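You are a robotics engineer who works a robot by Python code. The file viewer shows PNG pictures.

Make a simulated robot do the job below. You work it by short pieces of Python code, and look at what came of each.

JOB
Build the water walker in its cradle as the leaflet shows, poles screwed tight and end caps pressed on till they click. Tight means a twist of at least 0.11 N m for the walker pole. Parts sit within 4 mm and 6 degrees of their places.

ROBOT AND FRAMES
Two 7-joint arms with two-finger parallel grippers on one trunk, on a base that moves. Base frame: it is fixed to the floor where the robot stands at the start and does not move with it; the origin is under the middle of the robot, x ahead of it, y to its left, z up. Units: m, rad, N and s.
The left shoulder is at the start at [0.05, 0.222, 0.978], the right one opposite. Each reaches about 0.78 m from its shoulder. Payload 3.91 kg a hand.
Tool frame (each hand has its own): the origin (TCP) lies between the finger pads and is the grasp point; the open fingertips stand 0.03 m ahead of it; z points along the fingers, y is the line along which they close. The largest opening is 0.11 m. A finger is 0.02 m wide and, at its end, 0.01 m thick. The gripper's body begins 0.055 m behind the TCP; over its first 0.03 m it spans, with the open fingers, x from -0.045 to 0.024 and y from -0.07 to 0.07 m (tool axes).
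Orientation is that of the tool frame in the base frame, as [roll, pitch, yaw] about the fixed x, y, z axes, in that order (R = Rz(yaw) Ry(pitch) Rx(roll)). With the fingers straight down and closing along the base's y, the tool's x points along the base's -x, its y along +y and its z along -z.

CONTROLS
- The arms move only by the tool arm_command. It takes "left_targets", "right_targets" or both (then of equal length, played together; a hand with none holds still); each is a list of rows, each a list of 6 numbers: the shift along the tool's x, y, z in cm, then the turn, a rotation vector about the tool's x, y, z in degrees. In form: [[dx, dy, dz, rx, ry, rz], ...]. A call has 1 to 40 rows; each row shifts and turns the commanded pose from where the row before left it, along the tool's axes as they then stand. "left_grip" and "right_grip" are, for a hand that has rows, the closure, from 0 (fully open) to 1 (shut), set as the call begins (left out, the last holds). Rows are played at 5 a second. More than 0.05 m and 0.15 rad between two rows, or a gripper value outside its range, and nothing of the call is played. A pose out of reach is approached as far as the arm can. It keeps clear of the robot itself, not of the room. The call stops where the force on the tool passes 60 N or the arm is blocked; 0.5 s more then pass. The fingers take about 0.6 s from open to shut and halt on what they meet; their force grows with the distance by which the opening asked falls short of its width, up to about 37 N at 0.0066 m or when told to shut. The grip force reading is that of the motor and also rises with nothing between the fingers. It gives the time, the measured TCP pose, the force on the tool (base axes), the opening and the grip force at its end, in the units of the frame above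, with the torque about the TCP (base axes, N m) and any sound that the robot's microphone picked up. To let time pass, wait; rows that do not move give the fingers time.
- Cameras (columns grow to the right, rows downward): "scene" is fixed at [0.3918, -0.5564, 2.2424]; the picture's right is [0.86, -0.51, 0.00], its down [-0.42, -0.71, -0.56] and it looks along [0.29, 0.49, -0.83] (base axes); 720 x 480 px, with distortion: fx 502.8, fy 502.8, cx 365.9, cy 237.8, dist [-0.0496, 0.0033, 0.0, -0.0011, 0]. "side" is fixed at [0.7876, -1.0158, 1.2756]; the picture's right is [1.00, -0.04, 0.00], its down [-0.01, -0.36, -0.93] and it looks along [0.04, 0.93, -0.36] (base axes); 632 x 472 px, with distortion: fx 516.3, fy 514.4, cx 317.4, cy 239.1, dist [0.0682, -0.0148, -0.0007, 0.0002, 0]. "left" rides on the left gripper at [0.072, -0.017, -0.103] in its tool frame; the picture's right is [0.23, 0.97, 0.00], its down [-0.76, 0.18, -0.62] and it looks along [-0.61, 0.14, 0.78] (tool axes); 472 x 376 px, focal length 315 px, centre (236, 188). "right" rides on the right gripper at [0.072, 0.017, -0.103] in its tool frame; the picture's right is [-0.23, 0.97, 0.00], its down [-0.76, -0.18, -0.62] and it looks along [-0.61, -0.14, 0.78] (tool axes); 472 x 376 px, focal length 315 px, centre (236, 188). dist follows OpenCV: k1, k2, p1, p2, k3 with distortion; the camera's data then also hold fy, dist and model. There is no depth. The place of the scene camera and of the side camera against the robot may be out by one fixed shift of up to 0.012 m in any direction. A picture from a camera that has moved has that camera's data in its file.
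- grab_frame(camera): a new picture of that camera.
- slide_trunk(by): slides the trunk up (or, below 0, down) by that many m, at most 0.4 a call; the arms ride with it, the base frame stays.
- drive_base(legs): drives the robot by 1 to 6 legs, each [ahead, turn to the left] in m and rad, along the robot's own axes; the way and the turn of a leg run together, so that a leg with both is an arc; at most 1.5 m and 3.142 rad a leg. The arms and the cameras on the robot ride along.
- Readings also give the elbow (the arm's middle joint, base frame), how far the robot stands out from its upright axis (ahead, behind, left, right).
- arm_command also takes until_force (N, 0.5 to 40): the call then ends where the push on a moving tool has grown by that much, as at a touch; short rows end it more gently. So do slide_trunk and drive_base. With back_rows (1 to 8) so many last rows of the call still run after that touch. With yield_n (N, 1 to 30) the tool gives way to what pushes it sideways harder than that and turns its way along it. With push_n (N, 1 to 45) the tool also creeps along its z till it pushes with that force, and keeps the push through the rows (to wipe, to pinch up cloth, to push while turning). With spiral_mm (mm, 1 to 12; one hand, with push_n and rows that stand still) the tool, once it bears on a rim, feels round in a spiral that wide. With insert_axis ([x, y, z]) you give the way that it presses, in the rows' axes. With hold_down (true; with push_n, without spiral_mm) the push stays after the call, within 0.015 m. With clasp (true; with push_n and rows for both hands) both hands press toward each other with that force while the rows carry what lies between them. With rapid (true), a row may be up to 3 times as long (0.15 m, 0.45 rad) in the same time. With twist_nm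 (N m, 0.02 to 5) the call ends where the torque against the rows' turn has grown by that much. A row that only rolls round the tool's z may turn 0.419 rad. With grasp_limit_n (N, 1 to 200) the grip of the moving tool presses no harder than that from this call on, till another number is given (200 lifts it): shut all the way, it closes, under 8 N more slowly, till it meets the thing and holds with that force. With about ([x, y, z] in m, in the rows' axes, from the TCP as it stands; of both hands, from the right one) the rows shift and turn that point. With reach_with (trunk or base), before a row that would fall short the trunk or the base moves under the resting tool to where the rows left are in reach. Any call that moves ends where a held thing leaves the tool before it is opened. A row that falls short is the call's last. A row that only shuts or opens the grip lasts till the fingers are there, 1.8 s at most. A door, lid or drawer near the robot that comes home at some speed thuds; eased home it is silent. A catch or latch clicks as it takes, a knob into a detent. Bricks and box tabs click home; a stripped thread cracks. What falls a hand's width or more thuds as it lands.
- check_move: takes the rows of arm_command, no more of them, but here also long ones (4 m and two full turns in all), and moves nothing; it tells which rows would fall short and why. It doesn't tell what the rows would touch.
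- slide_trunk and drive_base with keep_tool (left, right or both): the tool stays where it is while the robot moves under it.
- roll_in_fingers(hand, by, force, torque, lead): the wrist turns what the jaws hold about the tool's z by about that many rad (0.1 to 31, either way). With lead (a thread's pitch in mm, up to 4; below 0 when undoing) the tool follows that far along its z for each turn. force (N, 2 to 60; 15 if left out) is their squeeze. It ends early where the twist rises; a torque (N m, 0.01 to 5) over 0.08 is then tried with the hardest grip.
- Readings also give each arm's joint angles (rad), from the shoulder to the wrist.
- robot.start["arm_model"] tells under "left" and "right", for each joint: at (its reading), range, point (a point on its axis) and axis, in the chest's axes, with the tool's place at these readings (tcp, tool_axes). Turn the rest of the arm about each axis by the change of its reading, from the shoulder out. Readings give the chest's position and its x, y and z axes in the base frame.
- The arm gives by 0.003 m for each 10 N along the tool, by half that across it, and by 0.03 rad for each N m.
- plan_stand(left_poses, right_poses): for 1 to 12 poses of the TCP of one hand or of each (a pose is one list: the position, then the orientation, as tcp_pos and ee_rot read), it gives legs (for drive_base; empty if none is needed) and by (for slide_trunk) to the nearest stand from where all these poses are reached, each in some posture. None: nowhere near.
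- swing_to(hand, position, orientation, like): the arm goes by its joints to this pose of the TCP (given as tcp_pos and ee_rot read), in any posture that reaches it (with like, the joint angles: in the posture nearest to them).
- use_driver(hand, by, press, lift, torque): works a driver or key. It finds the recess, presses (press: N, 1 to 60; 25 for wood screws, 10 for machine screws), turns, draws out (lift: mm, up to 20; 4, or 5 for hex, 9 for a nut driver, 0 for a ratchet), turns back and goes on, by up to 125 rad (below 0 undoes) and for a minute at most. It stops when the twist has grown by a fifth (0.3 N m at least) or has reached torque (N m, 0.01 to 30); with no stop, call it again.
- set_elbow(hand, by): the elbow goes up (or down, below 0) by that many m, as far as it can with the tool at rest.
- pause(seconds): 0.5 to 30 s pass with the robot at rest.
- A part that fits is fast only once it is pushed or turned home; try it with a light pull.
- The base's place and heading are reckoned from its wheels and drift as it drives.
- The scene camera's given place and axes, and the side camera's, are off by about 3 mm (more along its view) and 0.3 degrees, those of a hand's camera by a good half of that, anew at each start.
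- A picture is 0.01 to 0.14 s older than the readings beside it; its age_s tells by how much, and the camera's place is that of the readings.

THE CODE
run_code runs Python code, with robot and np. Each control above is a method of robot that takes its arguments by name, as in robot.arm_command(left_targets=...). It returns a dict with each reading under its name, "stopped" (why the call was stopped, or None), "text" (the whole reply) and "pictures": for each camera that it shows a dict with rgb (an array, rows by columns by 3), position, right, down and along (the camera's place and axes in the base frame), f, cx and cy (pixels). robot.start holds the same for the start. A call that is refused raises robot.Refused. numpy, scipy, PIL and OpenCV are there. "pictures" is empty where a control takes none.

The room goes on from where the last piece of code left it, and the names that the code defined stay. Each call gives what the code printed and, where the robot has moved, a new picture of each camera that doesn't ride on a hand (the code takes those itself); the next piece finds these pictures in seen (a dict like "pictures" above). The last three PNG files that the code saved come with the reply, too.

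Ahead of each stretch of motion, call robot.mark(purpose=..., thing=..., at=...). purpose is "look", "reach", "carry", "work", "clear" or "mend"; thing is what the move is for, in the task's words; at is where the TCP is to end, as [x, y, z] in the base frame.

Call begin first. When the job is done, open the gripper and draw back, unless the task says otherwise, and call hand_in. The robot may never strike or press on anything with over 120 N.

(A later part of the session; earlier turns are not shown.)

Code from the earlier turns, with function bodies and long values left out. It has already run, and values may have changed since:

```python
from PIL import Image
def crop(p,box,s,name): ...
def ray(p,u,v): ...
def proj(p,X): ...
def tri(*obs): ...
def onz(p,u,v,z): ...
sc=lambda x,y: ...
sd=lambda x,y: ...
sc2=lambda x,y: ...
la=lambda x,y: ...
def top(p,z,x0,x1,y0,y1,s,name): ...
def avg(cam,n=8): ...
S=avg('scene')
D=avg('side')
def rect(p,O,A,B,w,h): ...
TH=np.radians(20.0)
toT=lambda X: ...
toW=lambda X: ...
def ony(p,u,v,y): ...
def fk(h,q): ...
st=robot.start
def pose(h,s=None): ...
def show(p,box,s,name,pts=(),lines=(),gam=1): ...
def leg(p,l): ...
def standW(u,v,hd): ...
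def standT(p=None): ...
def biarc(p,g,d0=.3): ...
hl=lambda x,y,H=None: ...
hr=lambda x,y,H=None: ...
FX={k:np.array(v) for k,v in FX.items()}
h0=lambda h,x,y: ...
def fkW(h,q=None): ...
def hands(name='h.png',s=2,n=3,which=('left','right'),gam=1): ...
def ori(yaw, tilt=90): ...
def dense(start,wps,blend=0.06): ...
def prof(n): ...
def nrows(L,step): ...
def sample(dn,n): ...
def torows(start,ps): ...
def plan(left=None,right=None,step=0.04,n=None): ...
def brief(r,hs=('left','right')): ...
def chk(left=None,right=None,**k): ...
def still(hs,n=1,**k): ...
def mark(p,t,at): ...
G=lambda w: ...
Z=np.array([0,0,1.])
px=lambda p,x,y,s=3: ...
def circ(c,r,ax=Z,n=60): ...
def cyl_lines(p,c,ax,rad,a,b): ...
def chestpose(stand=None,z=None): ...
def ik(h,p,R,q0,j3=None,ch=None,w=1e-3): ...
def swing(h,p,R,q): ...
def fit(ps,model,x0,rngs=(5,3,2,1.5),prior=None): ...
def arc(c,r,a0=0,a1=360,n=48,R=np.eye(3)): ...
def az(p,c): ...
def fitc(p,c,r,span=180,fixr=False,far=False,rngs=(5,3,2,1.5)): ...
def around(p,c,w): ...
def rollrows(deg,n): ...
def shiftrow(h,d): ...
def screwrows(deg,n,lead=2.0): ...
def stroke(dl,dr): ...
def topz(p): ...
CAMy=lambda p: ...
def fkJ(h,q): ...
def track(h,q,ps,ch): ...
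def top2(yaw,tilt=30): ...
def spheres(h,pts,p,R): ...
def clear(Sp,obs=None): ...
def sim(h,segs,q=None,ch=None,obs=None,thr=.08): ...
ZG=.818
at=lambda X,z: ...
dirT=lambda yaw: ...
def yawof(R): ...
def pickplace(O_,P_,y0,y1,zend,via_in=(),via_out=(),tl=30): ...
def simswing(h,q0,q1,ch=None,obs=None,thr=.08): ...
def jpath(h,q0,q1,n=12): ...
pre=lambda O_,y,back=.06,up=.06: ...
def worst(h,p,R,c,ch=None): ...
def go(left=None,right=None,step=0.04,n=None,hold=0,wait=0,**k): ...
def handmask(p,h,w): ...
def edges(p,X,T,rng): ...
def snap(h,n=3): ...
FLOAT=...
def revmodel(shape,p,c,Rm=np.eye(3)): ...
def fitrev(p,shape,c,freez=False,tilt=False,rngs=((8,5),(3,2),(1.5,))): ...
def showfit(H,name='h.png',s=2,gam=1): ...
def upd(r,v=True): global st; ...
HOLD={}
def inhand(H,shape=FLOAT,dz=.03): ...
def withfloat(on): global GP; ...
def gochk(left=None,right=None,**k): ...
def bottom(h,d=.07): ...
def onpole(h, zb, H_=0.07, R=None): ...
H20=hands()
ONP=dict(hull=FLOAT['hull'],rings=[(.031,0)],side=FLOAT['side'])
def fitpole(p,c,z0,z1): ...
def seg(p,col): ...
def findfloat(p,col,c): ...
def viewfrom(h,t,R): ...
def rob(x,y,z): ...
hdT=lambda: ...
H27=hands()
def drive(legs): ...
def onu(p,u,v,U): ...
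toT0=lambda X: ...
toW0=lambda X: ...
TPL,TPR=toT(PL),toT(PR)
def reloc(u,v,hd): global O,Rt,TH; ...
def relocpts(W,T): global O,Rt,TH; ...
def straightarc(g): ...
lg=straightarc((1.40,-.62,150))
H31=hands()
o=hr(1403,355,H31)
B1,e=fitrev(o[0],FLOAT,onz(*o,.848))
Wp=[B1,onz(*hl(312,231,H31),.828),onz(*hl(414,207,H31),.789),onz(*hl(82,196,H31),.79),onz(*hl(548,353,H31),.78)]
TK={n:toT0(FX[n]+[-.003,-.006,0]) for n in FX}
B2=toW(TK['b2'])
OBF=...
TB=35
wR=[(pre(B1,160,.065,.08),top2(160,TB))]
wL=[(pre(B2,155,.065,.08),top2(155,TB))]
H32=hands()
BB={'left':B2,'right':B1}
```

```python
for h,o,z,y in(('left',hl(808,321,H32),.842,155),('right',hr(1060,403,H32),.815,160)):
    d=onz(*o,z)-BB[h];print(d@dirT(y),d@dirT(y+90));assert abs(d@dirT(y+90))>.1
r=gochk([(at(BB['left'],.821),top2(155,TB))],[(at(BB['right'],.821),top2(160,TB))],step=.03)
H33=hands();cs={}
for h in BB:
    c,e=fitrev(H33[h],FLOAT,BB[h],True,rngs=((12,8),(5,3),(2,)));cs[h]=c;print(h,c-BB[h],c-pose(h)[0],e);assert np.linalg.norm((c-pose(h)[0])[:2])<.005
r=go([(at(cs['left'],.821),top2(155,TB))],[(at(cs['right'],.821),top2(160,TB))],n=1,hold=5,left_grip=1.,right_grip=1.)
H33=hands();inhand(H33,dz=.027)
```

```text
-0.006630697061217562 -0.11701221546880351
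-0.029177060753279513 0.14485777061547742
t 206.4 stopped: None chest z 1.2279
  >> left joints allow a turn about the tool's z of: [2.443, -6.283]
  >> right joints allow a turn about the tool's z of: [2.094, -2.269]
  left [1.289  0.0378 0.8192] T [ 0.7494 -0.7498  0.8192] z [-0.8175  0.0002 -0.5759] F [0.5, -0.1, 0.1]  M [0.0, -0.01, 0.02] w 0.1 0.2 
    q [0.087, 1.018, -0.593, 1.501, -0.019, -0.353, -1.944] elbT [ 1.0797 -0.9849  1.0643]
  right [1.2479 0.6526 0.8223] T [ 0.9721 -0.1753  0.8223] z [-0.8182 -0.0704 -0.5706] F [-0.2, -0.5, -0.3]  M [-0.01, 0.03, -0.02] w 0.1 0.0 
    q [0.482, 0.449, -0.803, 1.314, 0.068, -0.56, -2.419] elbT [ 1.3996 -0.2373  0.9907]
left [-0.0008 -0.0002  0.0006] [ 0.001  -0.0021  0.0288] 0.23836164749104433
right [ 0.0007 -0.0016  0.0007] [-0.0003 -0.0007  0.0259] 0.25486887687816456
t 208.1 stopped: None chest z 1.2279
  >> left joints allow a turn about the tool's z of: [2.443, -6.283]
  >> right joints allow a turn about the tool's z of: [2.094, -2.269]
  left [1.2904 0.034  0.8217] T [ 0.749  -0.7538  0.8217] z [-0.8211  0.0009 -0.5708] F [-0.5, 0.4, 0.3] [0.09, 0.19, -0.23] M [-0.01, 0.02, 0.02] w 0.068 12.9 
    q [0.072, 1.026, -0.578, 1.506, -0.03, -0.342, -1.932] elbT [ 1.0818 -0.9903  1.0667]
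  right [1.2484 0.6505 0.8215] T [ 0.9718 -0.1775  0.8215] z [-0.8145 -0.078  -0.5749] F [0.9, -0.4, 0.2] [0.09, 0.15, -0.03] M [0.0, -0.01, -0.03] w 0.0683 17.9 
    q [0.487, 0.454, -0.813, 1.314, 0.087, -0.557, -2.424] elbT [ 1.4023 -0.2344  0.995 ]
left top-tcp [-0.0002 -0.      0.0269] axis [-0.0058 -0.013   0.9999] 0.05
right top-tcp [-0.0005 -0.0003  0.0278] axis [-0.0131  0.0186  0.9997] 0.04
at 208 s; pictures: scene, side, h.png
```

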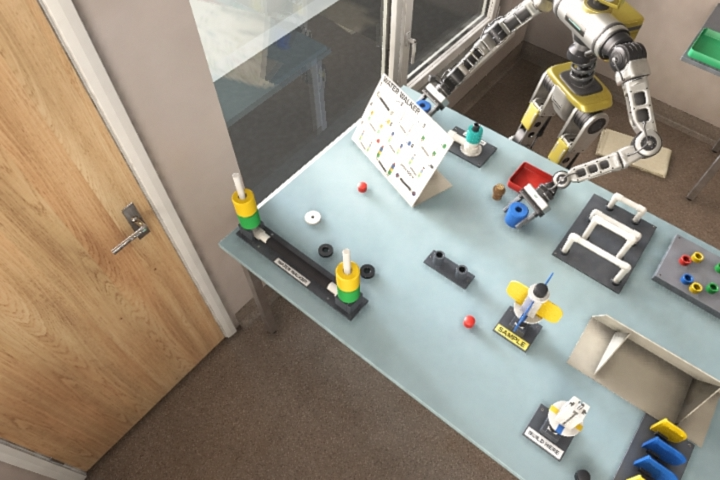

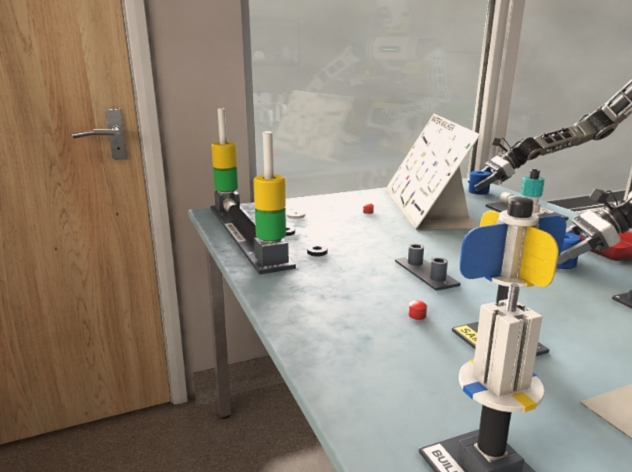

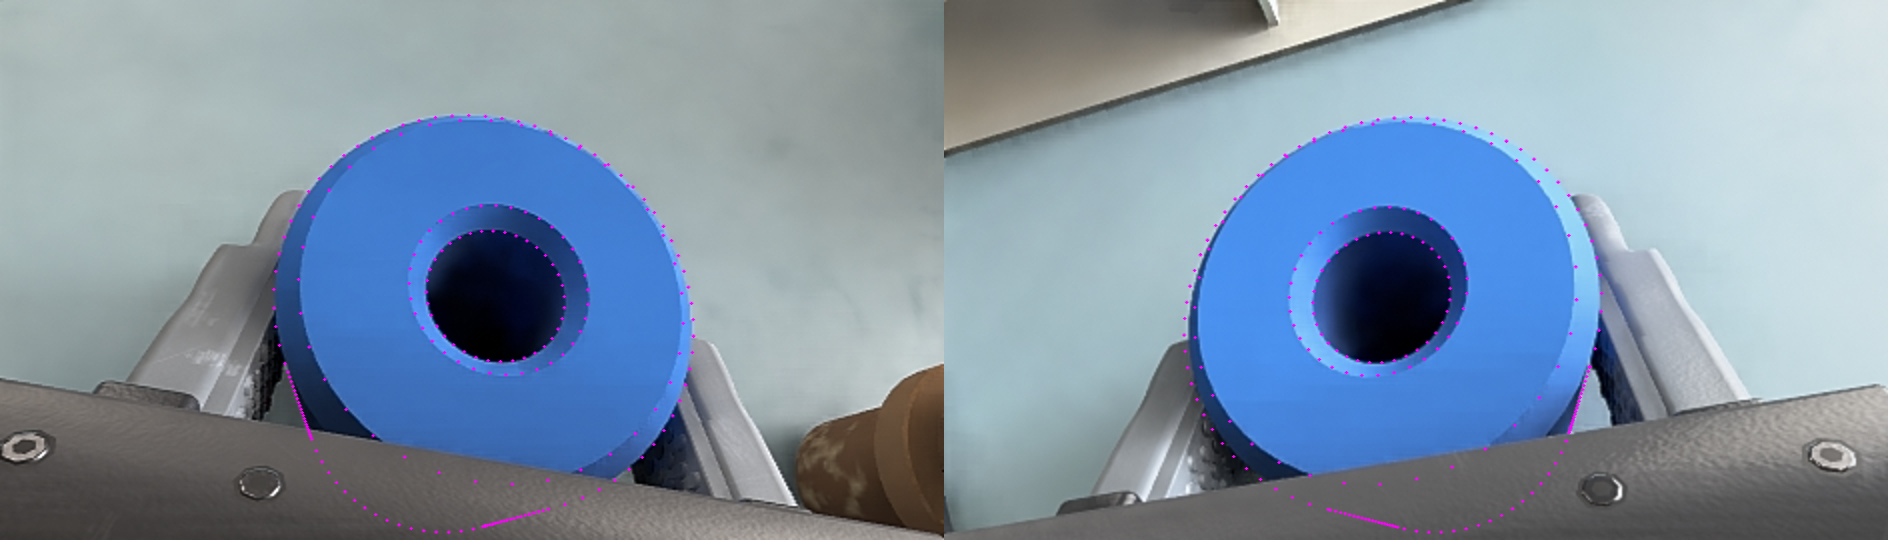

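```python
FLOATB=dict(hull=[(.0305,0),(.0345,-.004),(.0345,-.066),(.0305,-.07)],rings=[(.0305,0),(.0145,0),(.0115,-.003)],side=(.0345,-.008,-.062))
inhand(H33,FLOATB,dz=.027)
tl_,Rl_=pose('left');tr_,Rr_=pose('right')
wL=[(tl_+.12*Z,),(rob(.41,.27,1.03),top2(hdT()+5,10))];wR=[(tr_+.12*Z-.02*dirT(160),),(rob(.41,-.25,1.03),top2(hdT()-8,8))]
qL=sim('left',[('t',wL)],obs=OBF);qR=sim('right',[('t',wR)],obs=OBF)
mark('carry','blue floats',toW(TPL)-.055*Z)
r=gochk(wL,wR);print(r['stands out']);H34=hands()
def mkobs(ztop):
    PLw,PRw=toW(TPL),toW(TPR)
    return {'PL':(PLw,.011),'PR':(PRw,.011),'GL':(at(PLw,ztop),.035),'GR':(at(PRw,ztop),.035),'rotor':(toW([.384,-.975,1.06]),.1),'build':(toW([.17,-1.204,1.03]),.055),'cup1':(toW([.4225,-.638,.83]),.02),'cup2':(toW([.4225,-.729,.83]),.02),'leaf':(toW([.7,-.475,1.045]),.02),'leafb':(toW([.56,-.435,.8]),.02),'leafm':(toW([.70,-.25,.92]),.02)}
print({k:TK[k] for k in('k1','k2','cap1','cap2')})
PLw,PRw=toW(TPL),toW(TPR)
for stand in((-.18,-.60,-6),(-.21,-.58,-12)):
    ch=chestpose(stand);print(stand)
    for h,P_,k,cp,yb,yk,yk2,yc,tc,yc2 in(('left',PLw,'k1','cap1',50,10,45,15,50,50),('right',PRw,'k2','cap2',55,10,30,10,90,30)):
        K=toW(TK[k]);C_=toW(TK[cp])-.02*top2(yc,tc)[:,2]
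        q=sim(h,[('blue',[(at(P_,1.17)-.2*dirT(yb+35),top2(yb-10,TB)),(at(P_,1.15),top2(yb,TB))]),('d',[(at(P_,1.034),)]),('up',[(at(P_,1.15),)])],None,ch,mkobs(.991),.05)
        q=sim(h,[('k',[(at(K,1.14),top2(yk,90)),(at(K,.81),)]),('kp',[(at(K,1.15),),(at(P_,1.15),top2(yk2,90),.02),(at(P_,1.095),)]),
          ('c',[(at(P_,1.16),None,.02),(at((P_+C_)/2,1.14),top2(yc,tc)),(C_+.07*Z,),(C_,)]),('cp',[(C_+.1*Z,),(at((P_+C_)/2,1.15),),(at(P_,1.15),top2(yc2,tc),.02),(at(P_,1.1),)])],q,ch,mkobs(1.061),.05)
```

```text
left top-tcp [ 0.0002 -0.0001  0.0277] axis [-0.0005 -0.0049  1.    ] 0.01
right top-tcp [-0.0002 -0.0002  0.0282] axis [0.0013 0.0042 1.    ] 0.0
l t n 12 err 0.000 dq 0.07 q [-0.18  1.09 -0.48  2.44 -0.61 -1.05 -1.66] elb [ 1.11 -1.02  1.08] {'noz.hand': 0.025}
r t n 13 err 0.000 dq 0.06 q [-0.19  0.81 -0.45  2.42 -0.68 -1.04 -1.89] elb [ 1.59 -0.24  1.02] {}
t 211.2 stopped: None chest z 1.2274
  >> left joints allow a turn about the tool's z of: [1.571, -3.316]
  >> right joints allow a turn about the tool's z of: [2.443, -1.396]
  left [1.3841 0.1901 1.0292] T [ 0.9    -0.652   1.0292] z [-0.9855  0.005  -0.1694] F [1.4, -0.9, -0.4]  M [0.02, -0.02, -0.03] w 0.0683 18.2 
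    q [-0.197, 1.073, -0.459, 2.438, -0.618, -1.044, -1.672] elbT [ 1.1115 -1.0165  1.0765]
  right [1.435  0.7103 1.0285] T [ 1.1661 -0.2021  1.0285] z [-0.9635  0.2303 -0.1368] F [-0.3, -0.3, -1.1]  M [-0.01, -0.01, -0.01] w 0.0682 17.5 
    q [-0.204, 0.789, -0.429, 2.421, -0.681, -1.023, -1.906] elbT [ 1.585  -0.2433  1.0117]
[0.447, 0.293, 0.551, 0.497]
{'k1': array([ 0.2118, -0.3114,  0.79  ]), 'k2': array([ 0.2376, -0.4764,  0.79  ]), 'cap1': array([ 0.5098, -0.2309,  0.79  ]), 'cap2': array([ 0.2963, -0.8441,  0.79  ])}
(-0.18, -0.6, -6)
l blue n 17 err 0.128 dq 0.98 q [ 1.27  2.41 -1.3   2.48  0.81 -1.08 -1.76] elb [-0.28 -0.15  1.29] {'PL.hand': 0.048, 'GR.hand': 0.044}
l d n 6 err 0.002 dq 0.07 q [ 1.33  2.26 -1.85  2.43  0.22 -1.03 -1.42] elb [-0.25 -0.13  1.26] {'PL.hand': 0.024, 'GL.hand': 0.03}
l up n 6 err 0.003 dq 0.07 q [ 1.16  2.44 -1.26  2.48  0.8  -1.02 -1.69] elb [-0.28 -0.16  1.32] {'PL.hand': 0.024, 'GL.hand': 0.031}
l k n 22 err 0.001 dq 0.24 q [ 0.64  1.12 -1.19  1.79  1.08 -1.2  -2.18] elb [ 0.01 -0.14  1.11] {'PL.arm': 0.044, 'PL.hand': 0.035, 'GL.arm': 0.033}
l kp n 21 err 0.000 dq 0.08 q [ 1.29  2.02 -1.22  1.85  1.71 -1.63 -2.39] elb [-0.18 -0.1   1.26] {'PL.arm': 0.045, 'PL.hand': 0.029, 'GL.arm': 0.033, 'GL.hand': 0.017}
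l c n 23 err 0.000 dq 0.10 q [ 0.97  0.58 -1.34  0.59  0.88 -0.49 -2.4 ] elb [ 0.12 -0.26  1.09] {'PL.arm': 0.044, 'PL.hand': 0.037, 'GL.arm': 0.046, 'GL.hand': 0.018}
l cp n 22 err 0.000 dq 0.08 q [ 1.38  2.31 -1.41  2.36  1.03 -1.18 -1.94] elb [-0.26 -0.13  1.27] {'PL.arm': 0.047, 'PL.hand': 0.038, 'GL.hand': 0.023}
r blue n 19 err 0.083 dq 0.23 q [ 0.63 -0.22 -0.93  2.36  0.37 -1.86 -2.81] elb [ 0.03 -0.77  1.  ] {'PR.hand': 0.048}
r d n 6 err 0.000 dq 0.05 q [ 0.37  0.08 -1.1   2.32  0.21 -1.43 -2.86] elb [-0.04 -0.85  0.95] {'PR.hand': 0.024, 'GR.hand': 0.03}
r up n 6 err 0.000 dq 0.05 q [ 0.63 -0.22 -0.93  2.36  0.37 -1.87 -2.81] elb [ 0.03 -0.77  1.  ] {'PR.hand': 0.024, 'GR.hand': 0.031}
r k n 21 err 0.013 dq 0.12 q [ 0.98 -0.37 -1.54  0.74  1.01 -1.33 -2.24] elb [ 0.09 -0.72  1.08] {'PR.arm': 0.032, 'GR.arm': 0.008, 'GR.hand': 0.048}
r kp n 17 err 0.012 dq 0.07 q [ 1.44 -0.2  -1.28  1.7   1.47 -1.9  -1.91] elb [ 0.14 -0.78  1.19] {'PR.arm': 0.032, 'PR.hand': 0.037, 'GR.arm': 0.008, 'GR.hand': 0.017}
r c n 20 err 0.000 dq 0.05 q [ 1.    0.53 -1.39  1.21  1.15 -1.29 -2.72] elb [ 0.06 -0.98  1.09] {'PR.hand': 0.032, 'GR.hand': 0.018, 'rotor.arm': 0.006, 'rotor.hand': -0.012}
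r cp n 20 err 0.000 dq 0.05 q [ 1.5  -0.18 -1.31  1.7   1.54 -1.85 -1.9 ] elb [ 0.14 -0.78  1.21] {'PR.hand': 0.029, 'GR.hand': 0.019, 'rotor.arm': 0.006, 'rotor.hand': -0.012}
(-0.21, -0.58, -12)
l blue n 18 err 0.124 dq 1.02 q [ 1.    2.53 -1.23  2.47  0.8  -0.94 -1.55] elb [-0.26 -0.15  1.36] {'PL.hand': 0.048, 'PR.arm': 0.034, 'PR.hand': 0.042, 'GR.hand': 0.025}
l d n 6 err 0.011 dq 0.08 q [ 1.04  2.27 -1.73  2.45  0.17 -1.04 -1.15] elb [-0.22 -0.11  1.31] {'PL.hand': 0.024, 'GL.hand': 0.03}
l up n 6 err 0.009 dq 0.09 q [ 1.    2.53 -1.23  2.48  0.8  -0.95 -1.54] elb [-0.26 -0.15  1.36] {'PL.hand': 0.024, 'GL.hand': 0.031}
l k n 22 err 0.039 dq 0.19 q [-1.12  2.53 -0.02  1.89  1.78 -0.22 -1.98] elb [ 0.14 -0.25  1.32] {'PL.hand': 0.036}
l kp n 21 err 0.036 dq 0.07 q [ 0.5   2.35 -1.02  1.87  2.17 -1.1  -2.56] elb [-0.15 -0.14  1.41] {'PL.hand': 0.029, 'GL.hand': 0.017}
l c n 23 err 0.149 dq 0.54 q [-1.1   2.53 -0.03  1.49  0.45 -0.21 -0.66] elb [ 0.14 -0.25  1.32] {'PL.hand': 0.037, 'GL.hand': 0.018}
l cp n 22 err 0.146 dq 0.19 q [ 0.89  2.46 -1.26  2.38  1.04 -0.87 -1.66] elb [-0.24 -0.14  1.37] {'PL.hand': 0.038, 'GL.hand': 0.023}
r blue n 19 err 0.058 dq 0.19 q [ 0.65 -0.21 -0.86  2.26  0.5  -1.77 -2.92] elb [-0.01 -0.77  1.01] {'PR.hand': 0.048}
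r d n 6 err 0.000 dq 0.05 q [ 0.44  0.07 -1.04  2.22  0.38 -1.36 -2.97] elb [-0.07 -0.84  0.96] {'PR.hand': 0.024, 'GR.hand': 0.03}
r up n 6 err 0.000 dq 0.04 q [ 0.7  -0.17 -0.88  2.26  0.53 -1.74 -2.86] elb [-0.   -0.78  1.01] {'PR.hand': 0.024, 'GR.hand': 0.031}
r k n 21 err 0.041 dq 0.30 q [ 1.03 -0.37 -1.59  0.73  1.08 -1.28 -2.32] elb [ 0.04 -0.73  1.08] {'PR.arm': 0.028, 'GR.arm': 0.004, 'GR.hand': 0.048}
r kp n 17 err 0.042 dq 0.13 q [ 1.84 -0.18 -1.61  1.58  1.84 -1.48 -2.13] elb [ 0.08 -0.79  1.3 ] {'PR.arm': 0.026, 'PR.hand': 0.037, 'GR.arm': 0.002, 'GR.hand': 0.017}
r c n 20 err 0.000 dq 0.06 q [ 1.25  0.26 -1.85  0.81  1.58 -1.1  -2.93] elb [ 0.05 -0.92  1.13] {'PR.hand': 0.032, 'GR.hand': 0.018, 'rotor.arm': 0.006, 'rotor.hand': -0.012}
r cp n 20 err 0.000 dq 0.05 q [ 1.85 -0.18 -1.6   1.58  1.85 -1.49 -2.13] elb [ 0.08 -0.79  1.31] {'PR.hand': 0.029, 'GR.hand': 0.019, 'rotor.arm': 0.006, 'rotor.hand': -0.012}
at 211 s; pictures: scene, side, h.png
```

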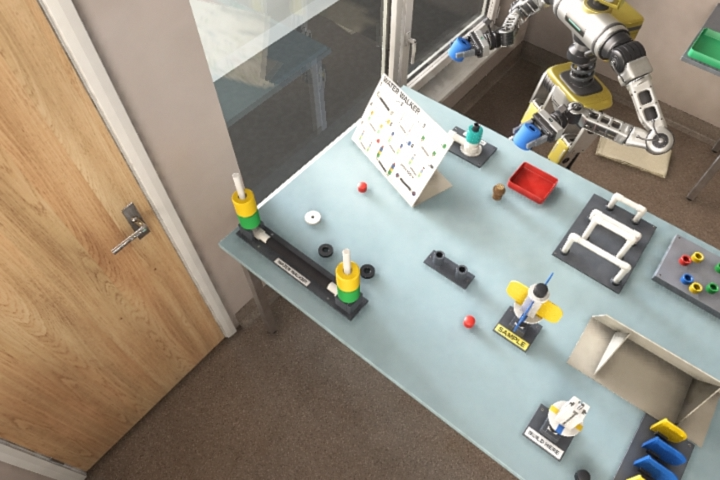

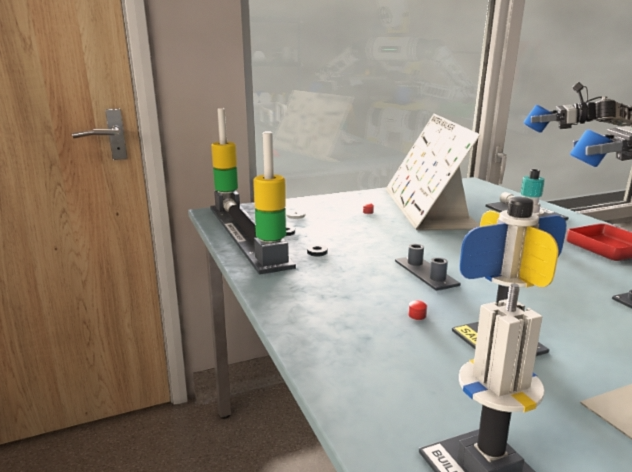

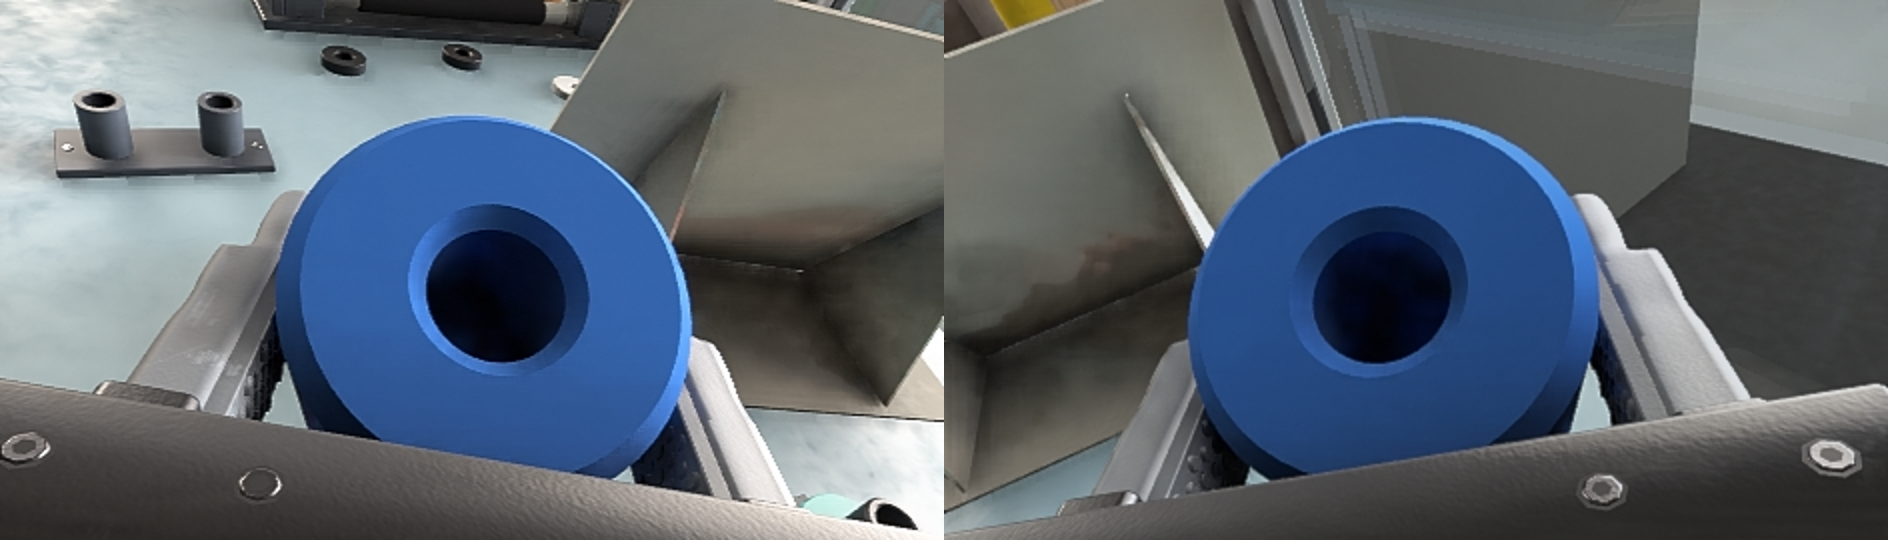

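```python
print(standT())
lg=[[-.22,np.radians(270-149.4+2)],[1.18,np.radians(-2)],[.62*np.pi/2,-np.pi/2]]
p=standT();p[2]=np.radians(p[2])
for l in lg:p=leg(p,l);print(p[:2],np.degrees(p[2]))
r=drive(lg);H35=hands(gam=.8);print(r['left_grip_width'],r['right_grip_width'])
```

```text
[  1.3913  -0.6262 149.4996]
[ 1.5462 -0.5339] 272.0995640087314
[ 1.5688 -1.7136] 270.0995640087315
[ 0.9499 -2.3347] 180.09956400873145
t 226.9 stopped: None chest z 1.2277
  >> cut short: leg 1, 3
stand [   1.0139   -2.2926 -176.9718]
0.0683 0.0682
at 227 s; pictures: scene, side, h.png
```

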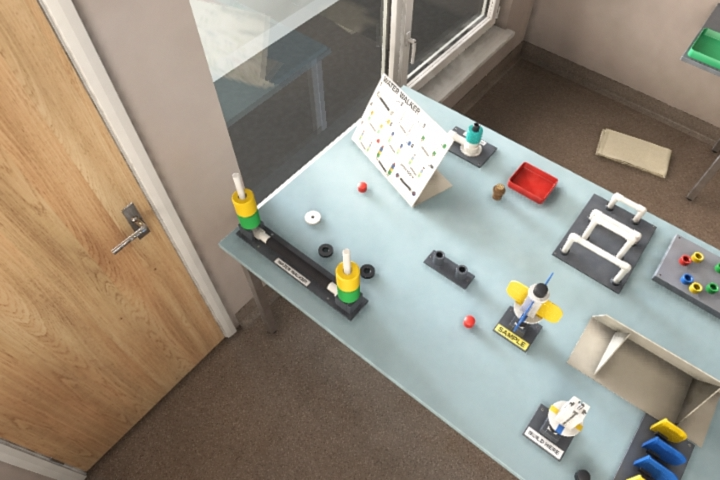

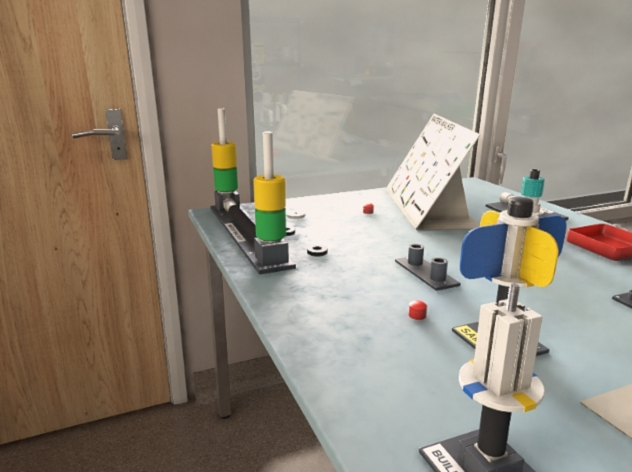

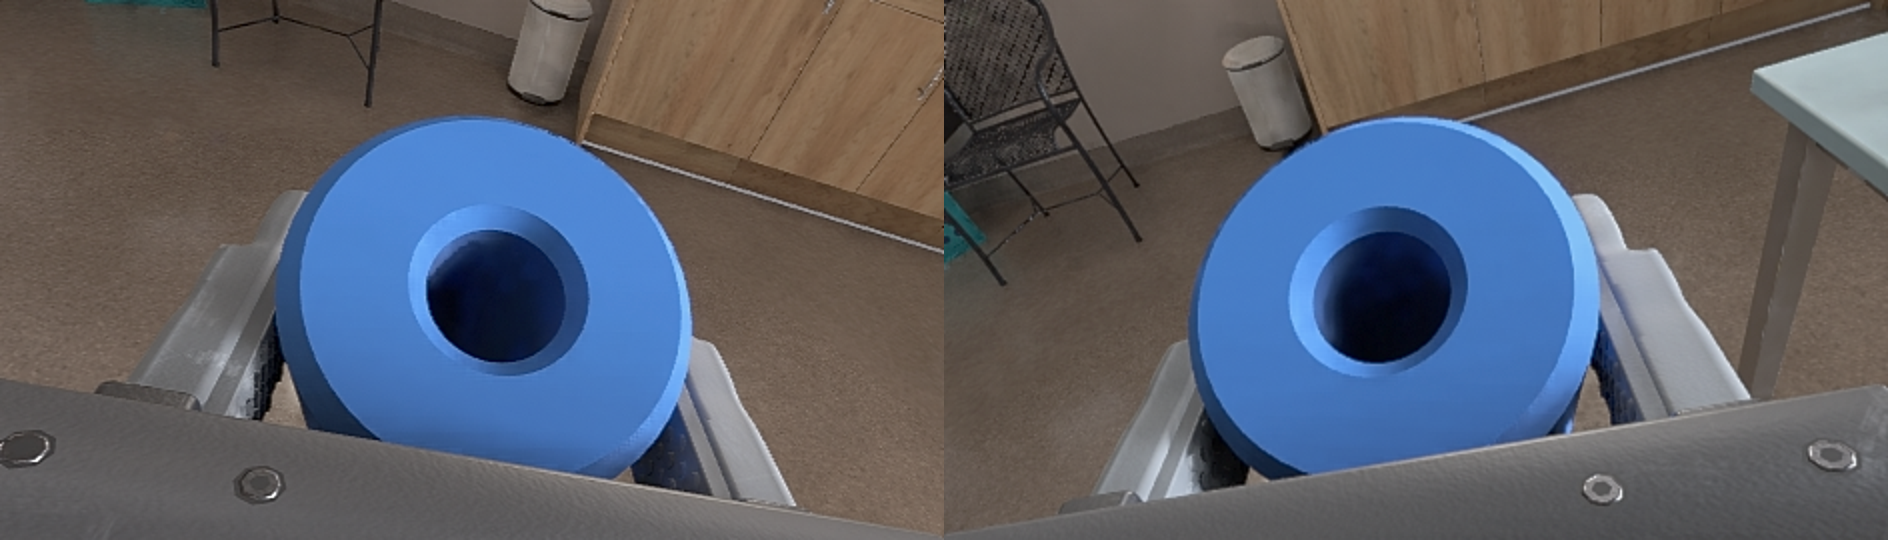

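```python
for n,o,z in[('corner',hr(1755,71,H35),.778),('near',hr(1886,33,H35),.778),('end',hr(1886,160,H35),.778),('cup',hl(585,145,H35),0),('cup',hl(940,250,H35),0),('cup',hr(1462,123,H35),0),('cup',hr(1868,7,H35),0),('chair',hl(368,106,H35),0)]:
    print(n,toT(onz(*o,z)))
```

```text
corner [ 0.0327 -1.6903  0.778 ]
near [ 0.028  -1.5524  0.778 ]
end [ 0.2392 -1.6836  0.778 ]
cup [-1.6795 -2.3295  0.    ]
cup [-1.7372 -0.8164  0.    ]
cup [-1.688  -1.8496  0.    ]
cup [-1.7176 -0.2995  0.    ]
chair [-1.4577 -3.1407  0.    ]
at 227 s; pictures: none, as the robot has not moved
```

```python
reloc(.96,-2.339,181.1)
r=drive([[.93,np.radians(-1.1)],[.65*np.pi/2,-np.pi/2],[.68,0]]);H36=hands(gam=.8);print(r['left_grip_width'],r['right_grip_width'])
```

```text
t 239.9 stopped: None chest z 1.227
  >> cut short: leg 2
stand [ -0.492   -1.0178 445.9784]
0.0683 0.0682
at 240 s; pictures: scene, side, h.png
```

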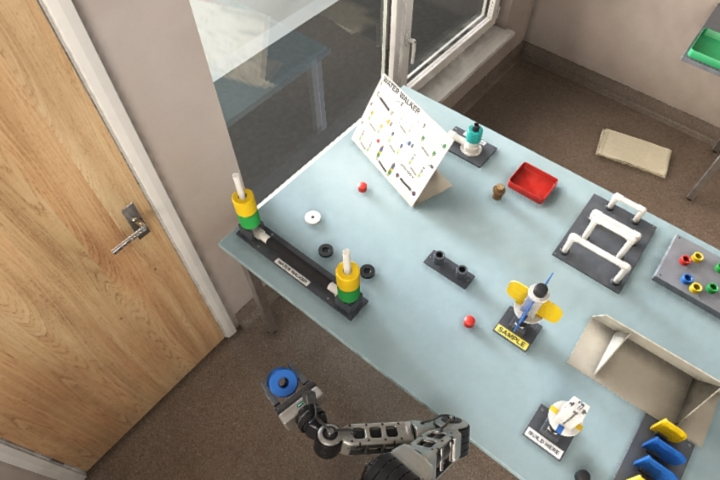

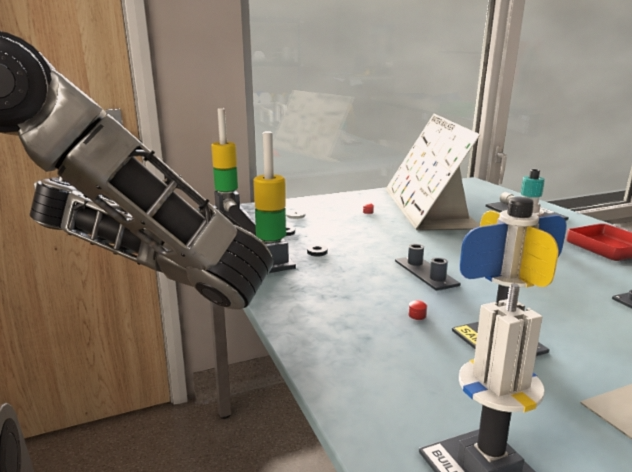

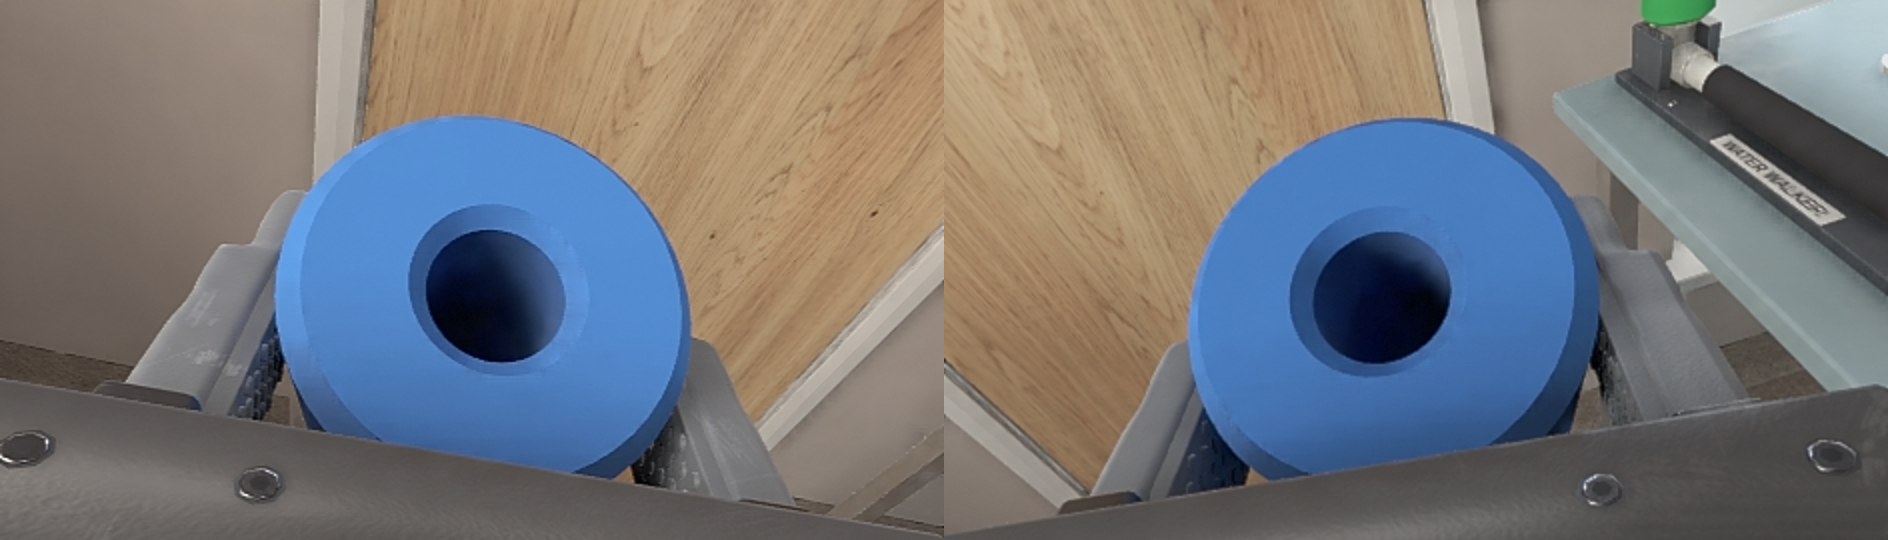

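```python
def standT(p=None):
    p=st['robot x, y, heading'] if p is None else p
    X=toT([p[0],p[1],0]);return np.array([X[0],X[1],(np.degrees(p[2]-TH)+180)%360-180])
a=onz(*hr(1554,94,H36),.778);b=onz(*hr(1866,386,H36),.778);t,R=pose('right');ft=t+R@HOLD['right'][0]
fT=toT0(onz(S,283,381.5,ft[2])+[-.003,-.006,0])
relocpts([a,b,ft],[[0,-.004],[0,-.004-np.linalg.norm(a-b)],fT[:2]])
for n,H_,o in(('k2',H20,hr(1666,148,H20)),):
    p=o[0];c,r1,e=fitc(p,onz(*o,.788),.022,100,far=True);print('washer',c,r1);c2,r2,e=fitc(p,at(c,.779),r1,70,True);print(c2-c)
    im1=show(p,around(p,c,40),8,None,lines=[circ(c,r1),circ(c,.0115),circ(at(c,.778),r1)],gam=.6)
o=hr(1419,316,H27);p=o[0];c=onz(*hr(1419,326,H27),.779);print(toT0(c))
im2=show(p,around(p,c,20),16,None,lines=[circ(c,.0155),circ(c+.02*Z,.0155),circ(c+.028*Z,.004)])
Image.fromarray(np.hstack([im1,im2])).save('a.png')
def best(h,p,R,ch,obs):
    out=(-1,None)
    for j3 in(-2.4,-2,-1.6,-1.2,-.8):
        q,e=ik(h,p,R,[1.1,.3,j3,1.2,1.,-1.2,-2],j3,ch)
        if e<2e-3 and q[3]>.45 and q[1]>-.3:
            c=min(v for k,v in clear(spheres(h,ch[0]+fkJ(h,q)[2]@ch[1].T,p,R),obs).items() if 'arm' in k)
            if c>out[0]:out=(round(float(c),3),j3)
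    return out
obs=mkobs(1.061)
for stand in((-.18,-.64,0),(-.18,-.6,0),(-.18,-.6,8),(-.2,-.55,0),(-.2,-.55,8),(-.24,-.55,5)):
  for z in(1.228,1.15):
    ch=chestpose(stand,z)
    print(stand,z,'k2R',best('right',at(toW(TK['k2']),.81),top2(20,90),ch,obs),'k1',best('left',at(toW(TK['k1']),.81),top2(10,90),ch,obs),'cap1',best('left',toW(TK['cap1'])-.02*top2(15,45)[:,2],top2(15,45),ch,obs))
```

```text
res [[-0.0005, 0.0002], [0.0027, 0.0017], [-0.0022, -0.0019]] stand [-0.5271 -0.9983 86.7638]
washer [0.8316 0.1793 0.788 ] 0.02576266843606125
[-0.0012 -0.0018 -0.009 ]
[ 0.306  -0.8399  0.779 ]
(-0.18, -0.64, 0) 1.228 k2R (-1, None) k1 (0.099, -2.4) cap1 (-1, None)
(-0.18, -0.64, 0) 1.15 k2R (-1, None) k1 (0.072, -2.4) cap1 (0.107, -0.8)
(-0.18, -0.6, 0) 1.228 k2R (0.013, -1.6) k1 (0.088, -2.4) cap1 (-1, None)
(-0.18, -0.6, 0) 1.15 k2R (0.025, -2) k1 (0.059, -2.4) cap1 (0.096, -2.4)
(-0.18, -0.6, 8) 1.228 k2R (0.029, -2) k1 (0.095, -2.4) cap1 (-1, None)
(-0.18, -0.6, 8) 1.15 k2R (0.035, -2) k1 (0.074, -2.4) cap1 (0.108, -2)
(-0.2, -0.55, 0) 1.228 k2R (0.016, -2) k1 (0.083, -2.4) cap1 (-1, None)
(-0.2, -0.55, 0) 1.15 k2R (0.022, -2) k1 (0.054, -2.4) cap1 (0.081, -2.4)
(-0.2, -0.55, 8) 1.228 k2R (0.027, -2) k1 (0.089, -2.4) cap1 (-1, None)
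(-0.2, -0.55, 8) 1.15 k2R (0.032, -2) k1 (0.071, -2.4) cap1 (-1, None)
(-0.24, -0.55, 5) 1.228 k2R (0.007, -2) k1 (0.096, -2.4) cap1 (-1, None)
(-0.24, -0.55, 5) 1.15 k2R (0.015, -2) k1 (0.077, -2.4) cap1 (-1, None)
at 240 s; pictures: a.png
```

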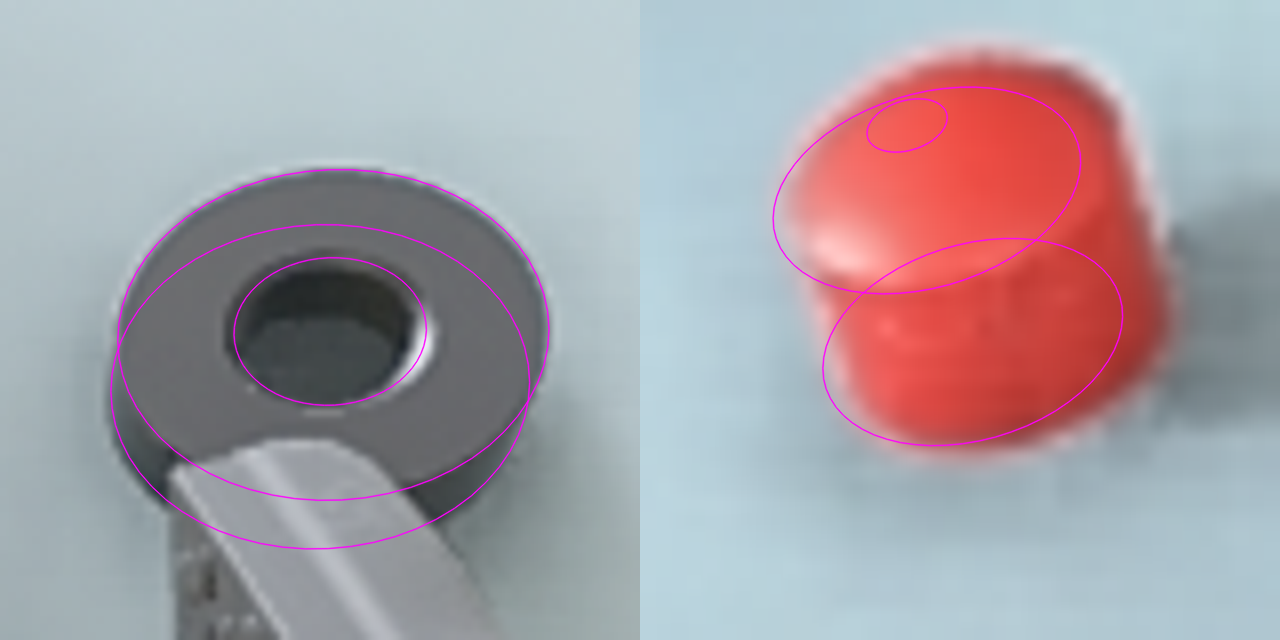

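```python
for stand in((-.175,-.6,-4),(-.175,-.58,-2),(-.175,-.62,-4)):
    ch=chestpose(stand);print(stand)
    for y,tl in((60,65),(75,65),(60,55)):
        R=top2(y,tl);print('  k2R',y,tl,best('right',at(toW(TK['k2']),.786)-.028*R[:,2],R,ch,obs))
    for tl in(35,45):print('  cap1',tl,best('left',at(toW(TK['cap1']),.793)-.02*top2(15,tl)[:,2],top2(15,tl),ch,obs))
lg=straightarc((-.375,-.585,-4));print(lg)
```

```text
(-0.175, -0.6, -4)
  k2R 60 65 (0.009, -2.4)
  k2R 75 65 (-1, None)
  k2R 60 55 (0.015, -2.4)
  cap1 35 (0.082, -0.8)
  cap1 45 (0.111, -2.4)
(-0.175, -0.58, -2)
  k2R 60 65 (0.009, -2.4)
  k2R 75 65 (0.033, -2.4)
  k2R 60 55 (0.015, -2.4)
  cap1 35 (0.082, -0.8)
  cap1 45 (0.111, -2.4)
(-0.175, -0.62, -4)
  k2R 60 65 (0.009, -2)
  k2R 75 65 (-1, None)
  k2R 60 55 (0.015, -2.4)
  cap1 35 (0.083, -2.4)
  cap1 45 (0.111, -2.4)
[[np.float64(0.29441565103985534), 0], [np.float64(0.20087336703685585), np.float64(-1.58412717361441)]]
at 240 s; pictures: none, as the robot has not moved
```

```python
for stand in((-.175,-.58,0),(-.175,-.56,0),(-.175,-.58,4)):
    ch=chestpose(stand);print(stand)
    for y,tl in((75,65),(90,65),(90,55),(80,55),(90,75)):
        R=top2(y,tl);p=at(toW(TK['k2']),.786)-.028*R[:,2];b=best('right',p,R,ch,obs);print('  k2R',y,tl,b,ik('right',p,R,[1.1,.3,-2,1.2,1.,-1.2,-2],-2,ch)[0].round(2))
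    for tl in(35,45):print('  cap1',tl,best('left',at(toW(TK['cap1']),.793)-.02*top2(15,tl)[:,2],top2(15,tl),ch,obs))
```

```text
(-0.175, -0.58, 0)
  k2R 75 65 (0.033, -2.4) [ 1.25  0.09 -2.    1.37  1.24 -0.64 -2.99]
  k2R 90 65 (-1, None) [ 1.37  0.05 -2.18  1.45  1.24 -0.5  -3.  ]
  k2R 90 55 (-1, None) [ 1.34  0.12 -2.2   1.47  1.17 -0.3  -3.  ]
  k2R 80 55 (0.054, -2.4) [ 1.24  0.17 -2.05  1.43  1.16 -0.41 -3.  ]
  k2R 90 75 (-1, None) [ 1.39 -0.04 -2.16  1.41  1.31 -0.7  -3.  ]
  cap1 35 (0.082, -0.8)
  cap1 45 (0.111, -2.4)
(-0.175, -0.56, 0)
  k2R 75 65 (0.033, -2.4) [ 1.25  0.15 -2.    1.42  1.22 -0.64 -2.99]
  k2R 90 65 (-1, None) [ 1.39  0.1  -2.19  1.5   1.22 -0.49 -3.  ]
  k2R 90 55 (-1, None) [ 1.35  0.18 -2.21  1.51  1.14 -0.29 -3.  ]
  k2R 80 55 (0.054, -2.4) [ 1.25  0.23 -2.06  1.48  1.14 -0.4  -3.  ]
  k2R 90 75 (-1, None) [ 1.41  0.01 -2.17  1.46  1.29 -0.69 -3.  ]
  cap1 35 (0.082, -0.8)
  cap1 45 (0.111, -2.4)
(-0.175, -0.58, 4)
  k2R 75 65 (0.033, -2.4) [ 1.25  0.17 -2.    1.44  1.17 -0.64 -2.89]
  k2R 90 65 (-1, None) [ 1.36  0.14 -2.15  1.49  1.22 -0.52 -3.  ]
  k2R 90 55 (-1, None) [ 1.32  0.22 -2.16  1.51  1.14 -0.32 -3.  ]
  k2R 80 55 (0.054, -2.4) [ 1.22  0.26 -2.02  1.47  1.14 -0.42 -3.  ]
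  k2R 90 75 (-1, None) [ 1.38  0.05 -2.14  1.44  1.29 -0.72 -3.  ]
  cap1 35 (-1, None)
  cap1 45 (-1, None)
at 240 s; pictures: none, as the robot has not moved
```

```python
print(toT0(tri((S,113,252),(D,73,134))[0]),toT0(tri((S,143,230),(D,109,131))[0]))
lg=straightarc((-.40,-.595,0));print(lg)
r=drive(lg);H37=hands()
```

```text
[-0.2851  0.0517  1.0218] [-0.1867  0.0413  1.0281]
[[np.float64(0.29966202019983523), 0], [np.float64(0.16706935105264506), np.float64(-1.514314003534637)]]
t 245.9 stopped: None chest z 1.2275
stand [-0.3946 -0.5935 -4.2219]
at 246 s; pictures: scene, side, h.png
```

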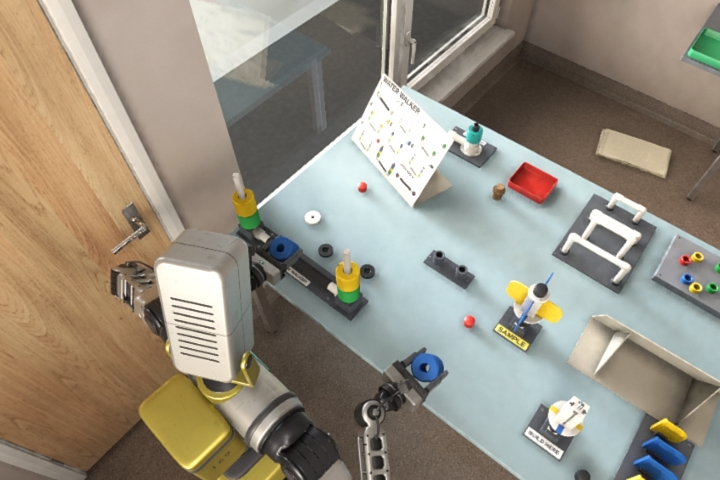

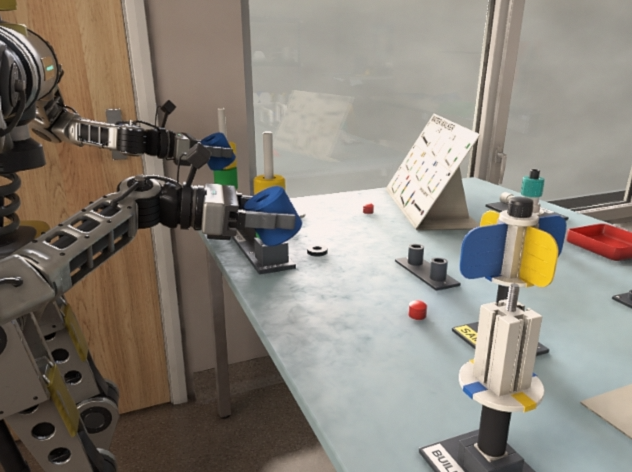

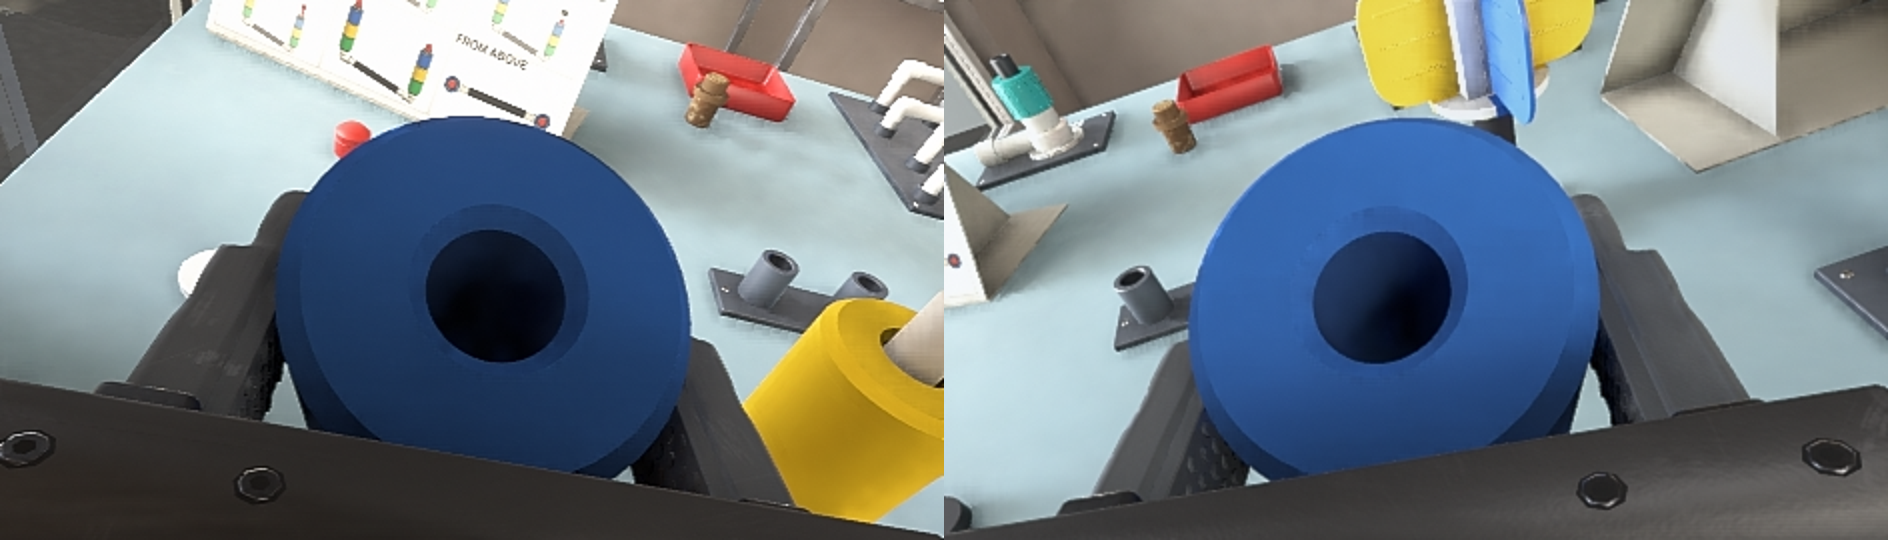

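```python
o=hl(912,353,H37);cR,e=fitrev(o[0],ONP,onz(*o,.991),rngs=((15,10),(5,3),(2,)));print(toT(cR))
Wp=[cR,onz(*hl(780,263,H37),.828),onz(*hr(1131,277,H37),.828)];Tp=[TPR[:2],[.4225,-.638],[.4225,-.638]]
print(toT(np.array(Wp)))
relocpts(Wp,Tp)
for h,uv in(('left',(282,246)),('right',(427.5,366.5))):
    t,R=pose(h);ft=t+R@HOLD[h][0];print(toT(ft),toT0(onz(S,*uv,ft[2])+[-.003,-.006,0]))
print([toT(onz(*o,.778)) for o in(hl(2,182,H37),hl(150,40,H37))])
showfit(H37)
for h,T_ in(('left',TPL),('right',TPR)):
  for du,dv,z,y in((-.02,-.2,1.17,35),(-.01,-.15,1.17,35),(0,-.13,1.17,40),(0,-.16,1.17,40)):
    P_=toW(T_);print(h,du,dv,z,y,proj(viewfrom(h,toW([T_[0]+du,T_[1]+dv,z]),top2(y,TB)),[at(P_,.921),at(P_,.991),P_]).round().tolist())
```

```text
[ 0.1101 -0.5207  0.991 ]
[[ 0.1101 -0.5207  0.991 ]
 [ 0.4162 -0.6585  0.828 ]
 [ 0.4198 -0.6569  0.828 ]]
res [[0.0018, 0.0001], [-0.0022, -0.0016], [0.0004, 0.0015]] stand [-0.3923 -0.5933 -2.8282]
[ 0.0151 -0.3395  1.0557] [ 0.0248 -0.341   1.0557]
[-0.007  -0.8558  1.0542] [-0.0019 -0.8646  1.0542]
[array([0.3431, 0.0037, 0.778 ]), array([0.6278, 0.0115, 0.778 ])]
left -0.02 -0.2 1.17 35 [[87.0, 111.0], [69.0, 76.0], [24.0, -9.0]]
left -0.01 -0.15 1.17 35 [[110.0, 145.0], [96.0, 116.0], [62.0, 47.0]]
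left 0 -0.13 1.17 40 [[123.0, 156.0], [112.0, 130.0], [85.0, 66.0]]
left 0 -0.16 1.17 40 [[107.0, 137.0], [93.0, 107.0], [58.0, 34.0]]
right -0.02 -0.2 1.17 35 [[146.0, 160.0], [118.0, 138.0], [54.0, 89.0]]
right -0.01 -0.15 1.17 35 [[173.0, 181.0], [148.0, 162.0], [93.0, 120.0]]
right 0 -0.13 1.17 40 [[186.0, 186.0], [164.0, 168.0], [113.0, 127.0]]
right 0 -0.16 1.17 40 [[168.0, 175.0], [143.0, 156.0], [86.0, 111.0]]
at 246 s; pictures: h.png
```

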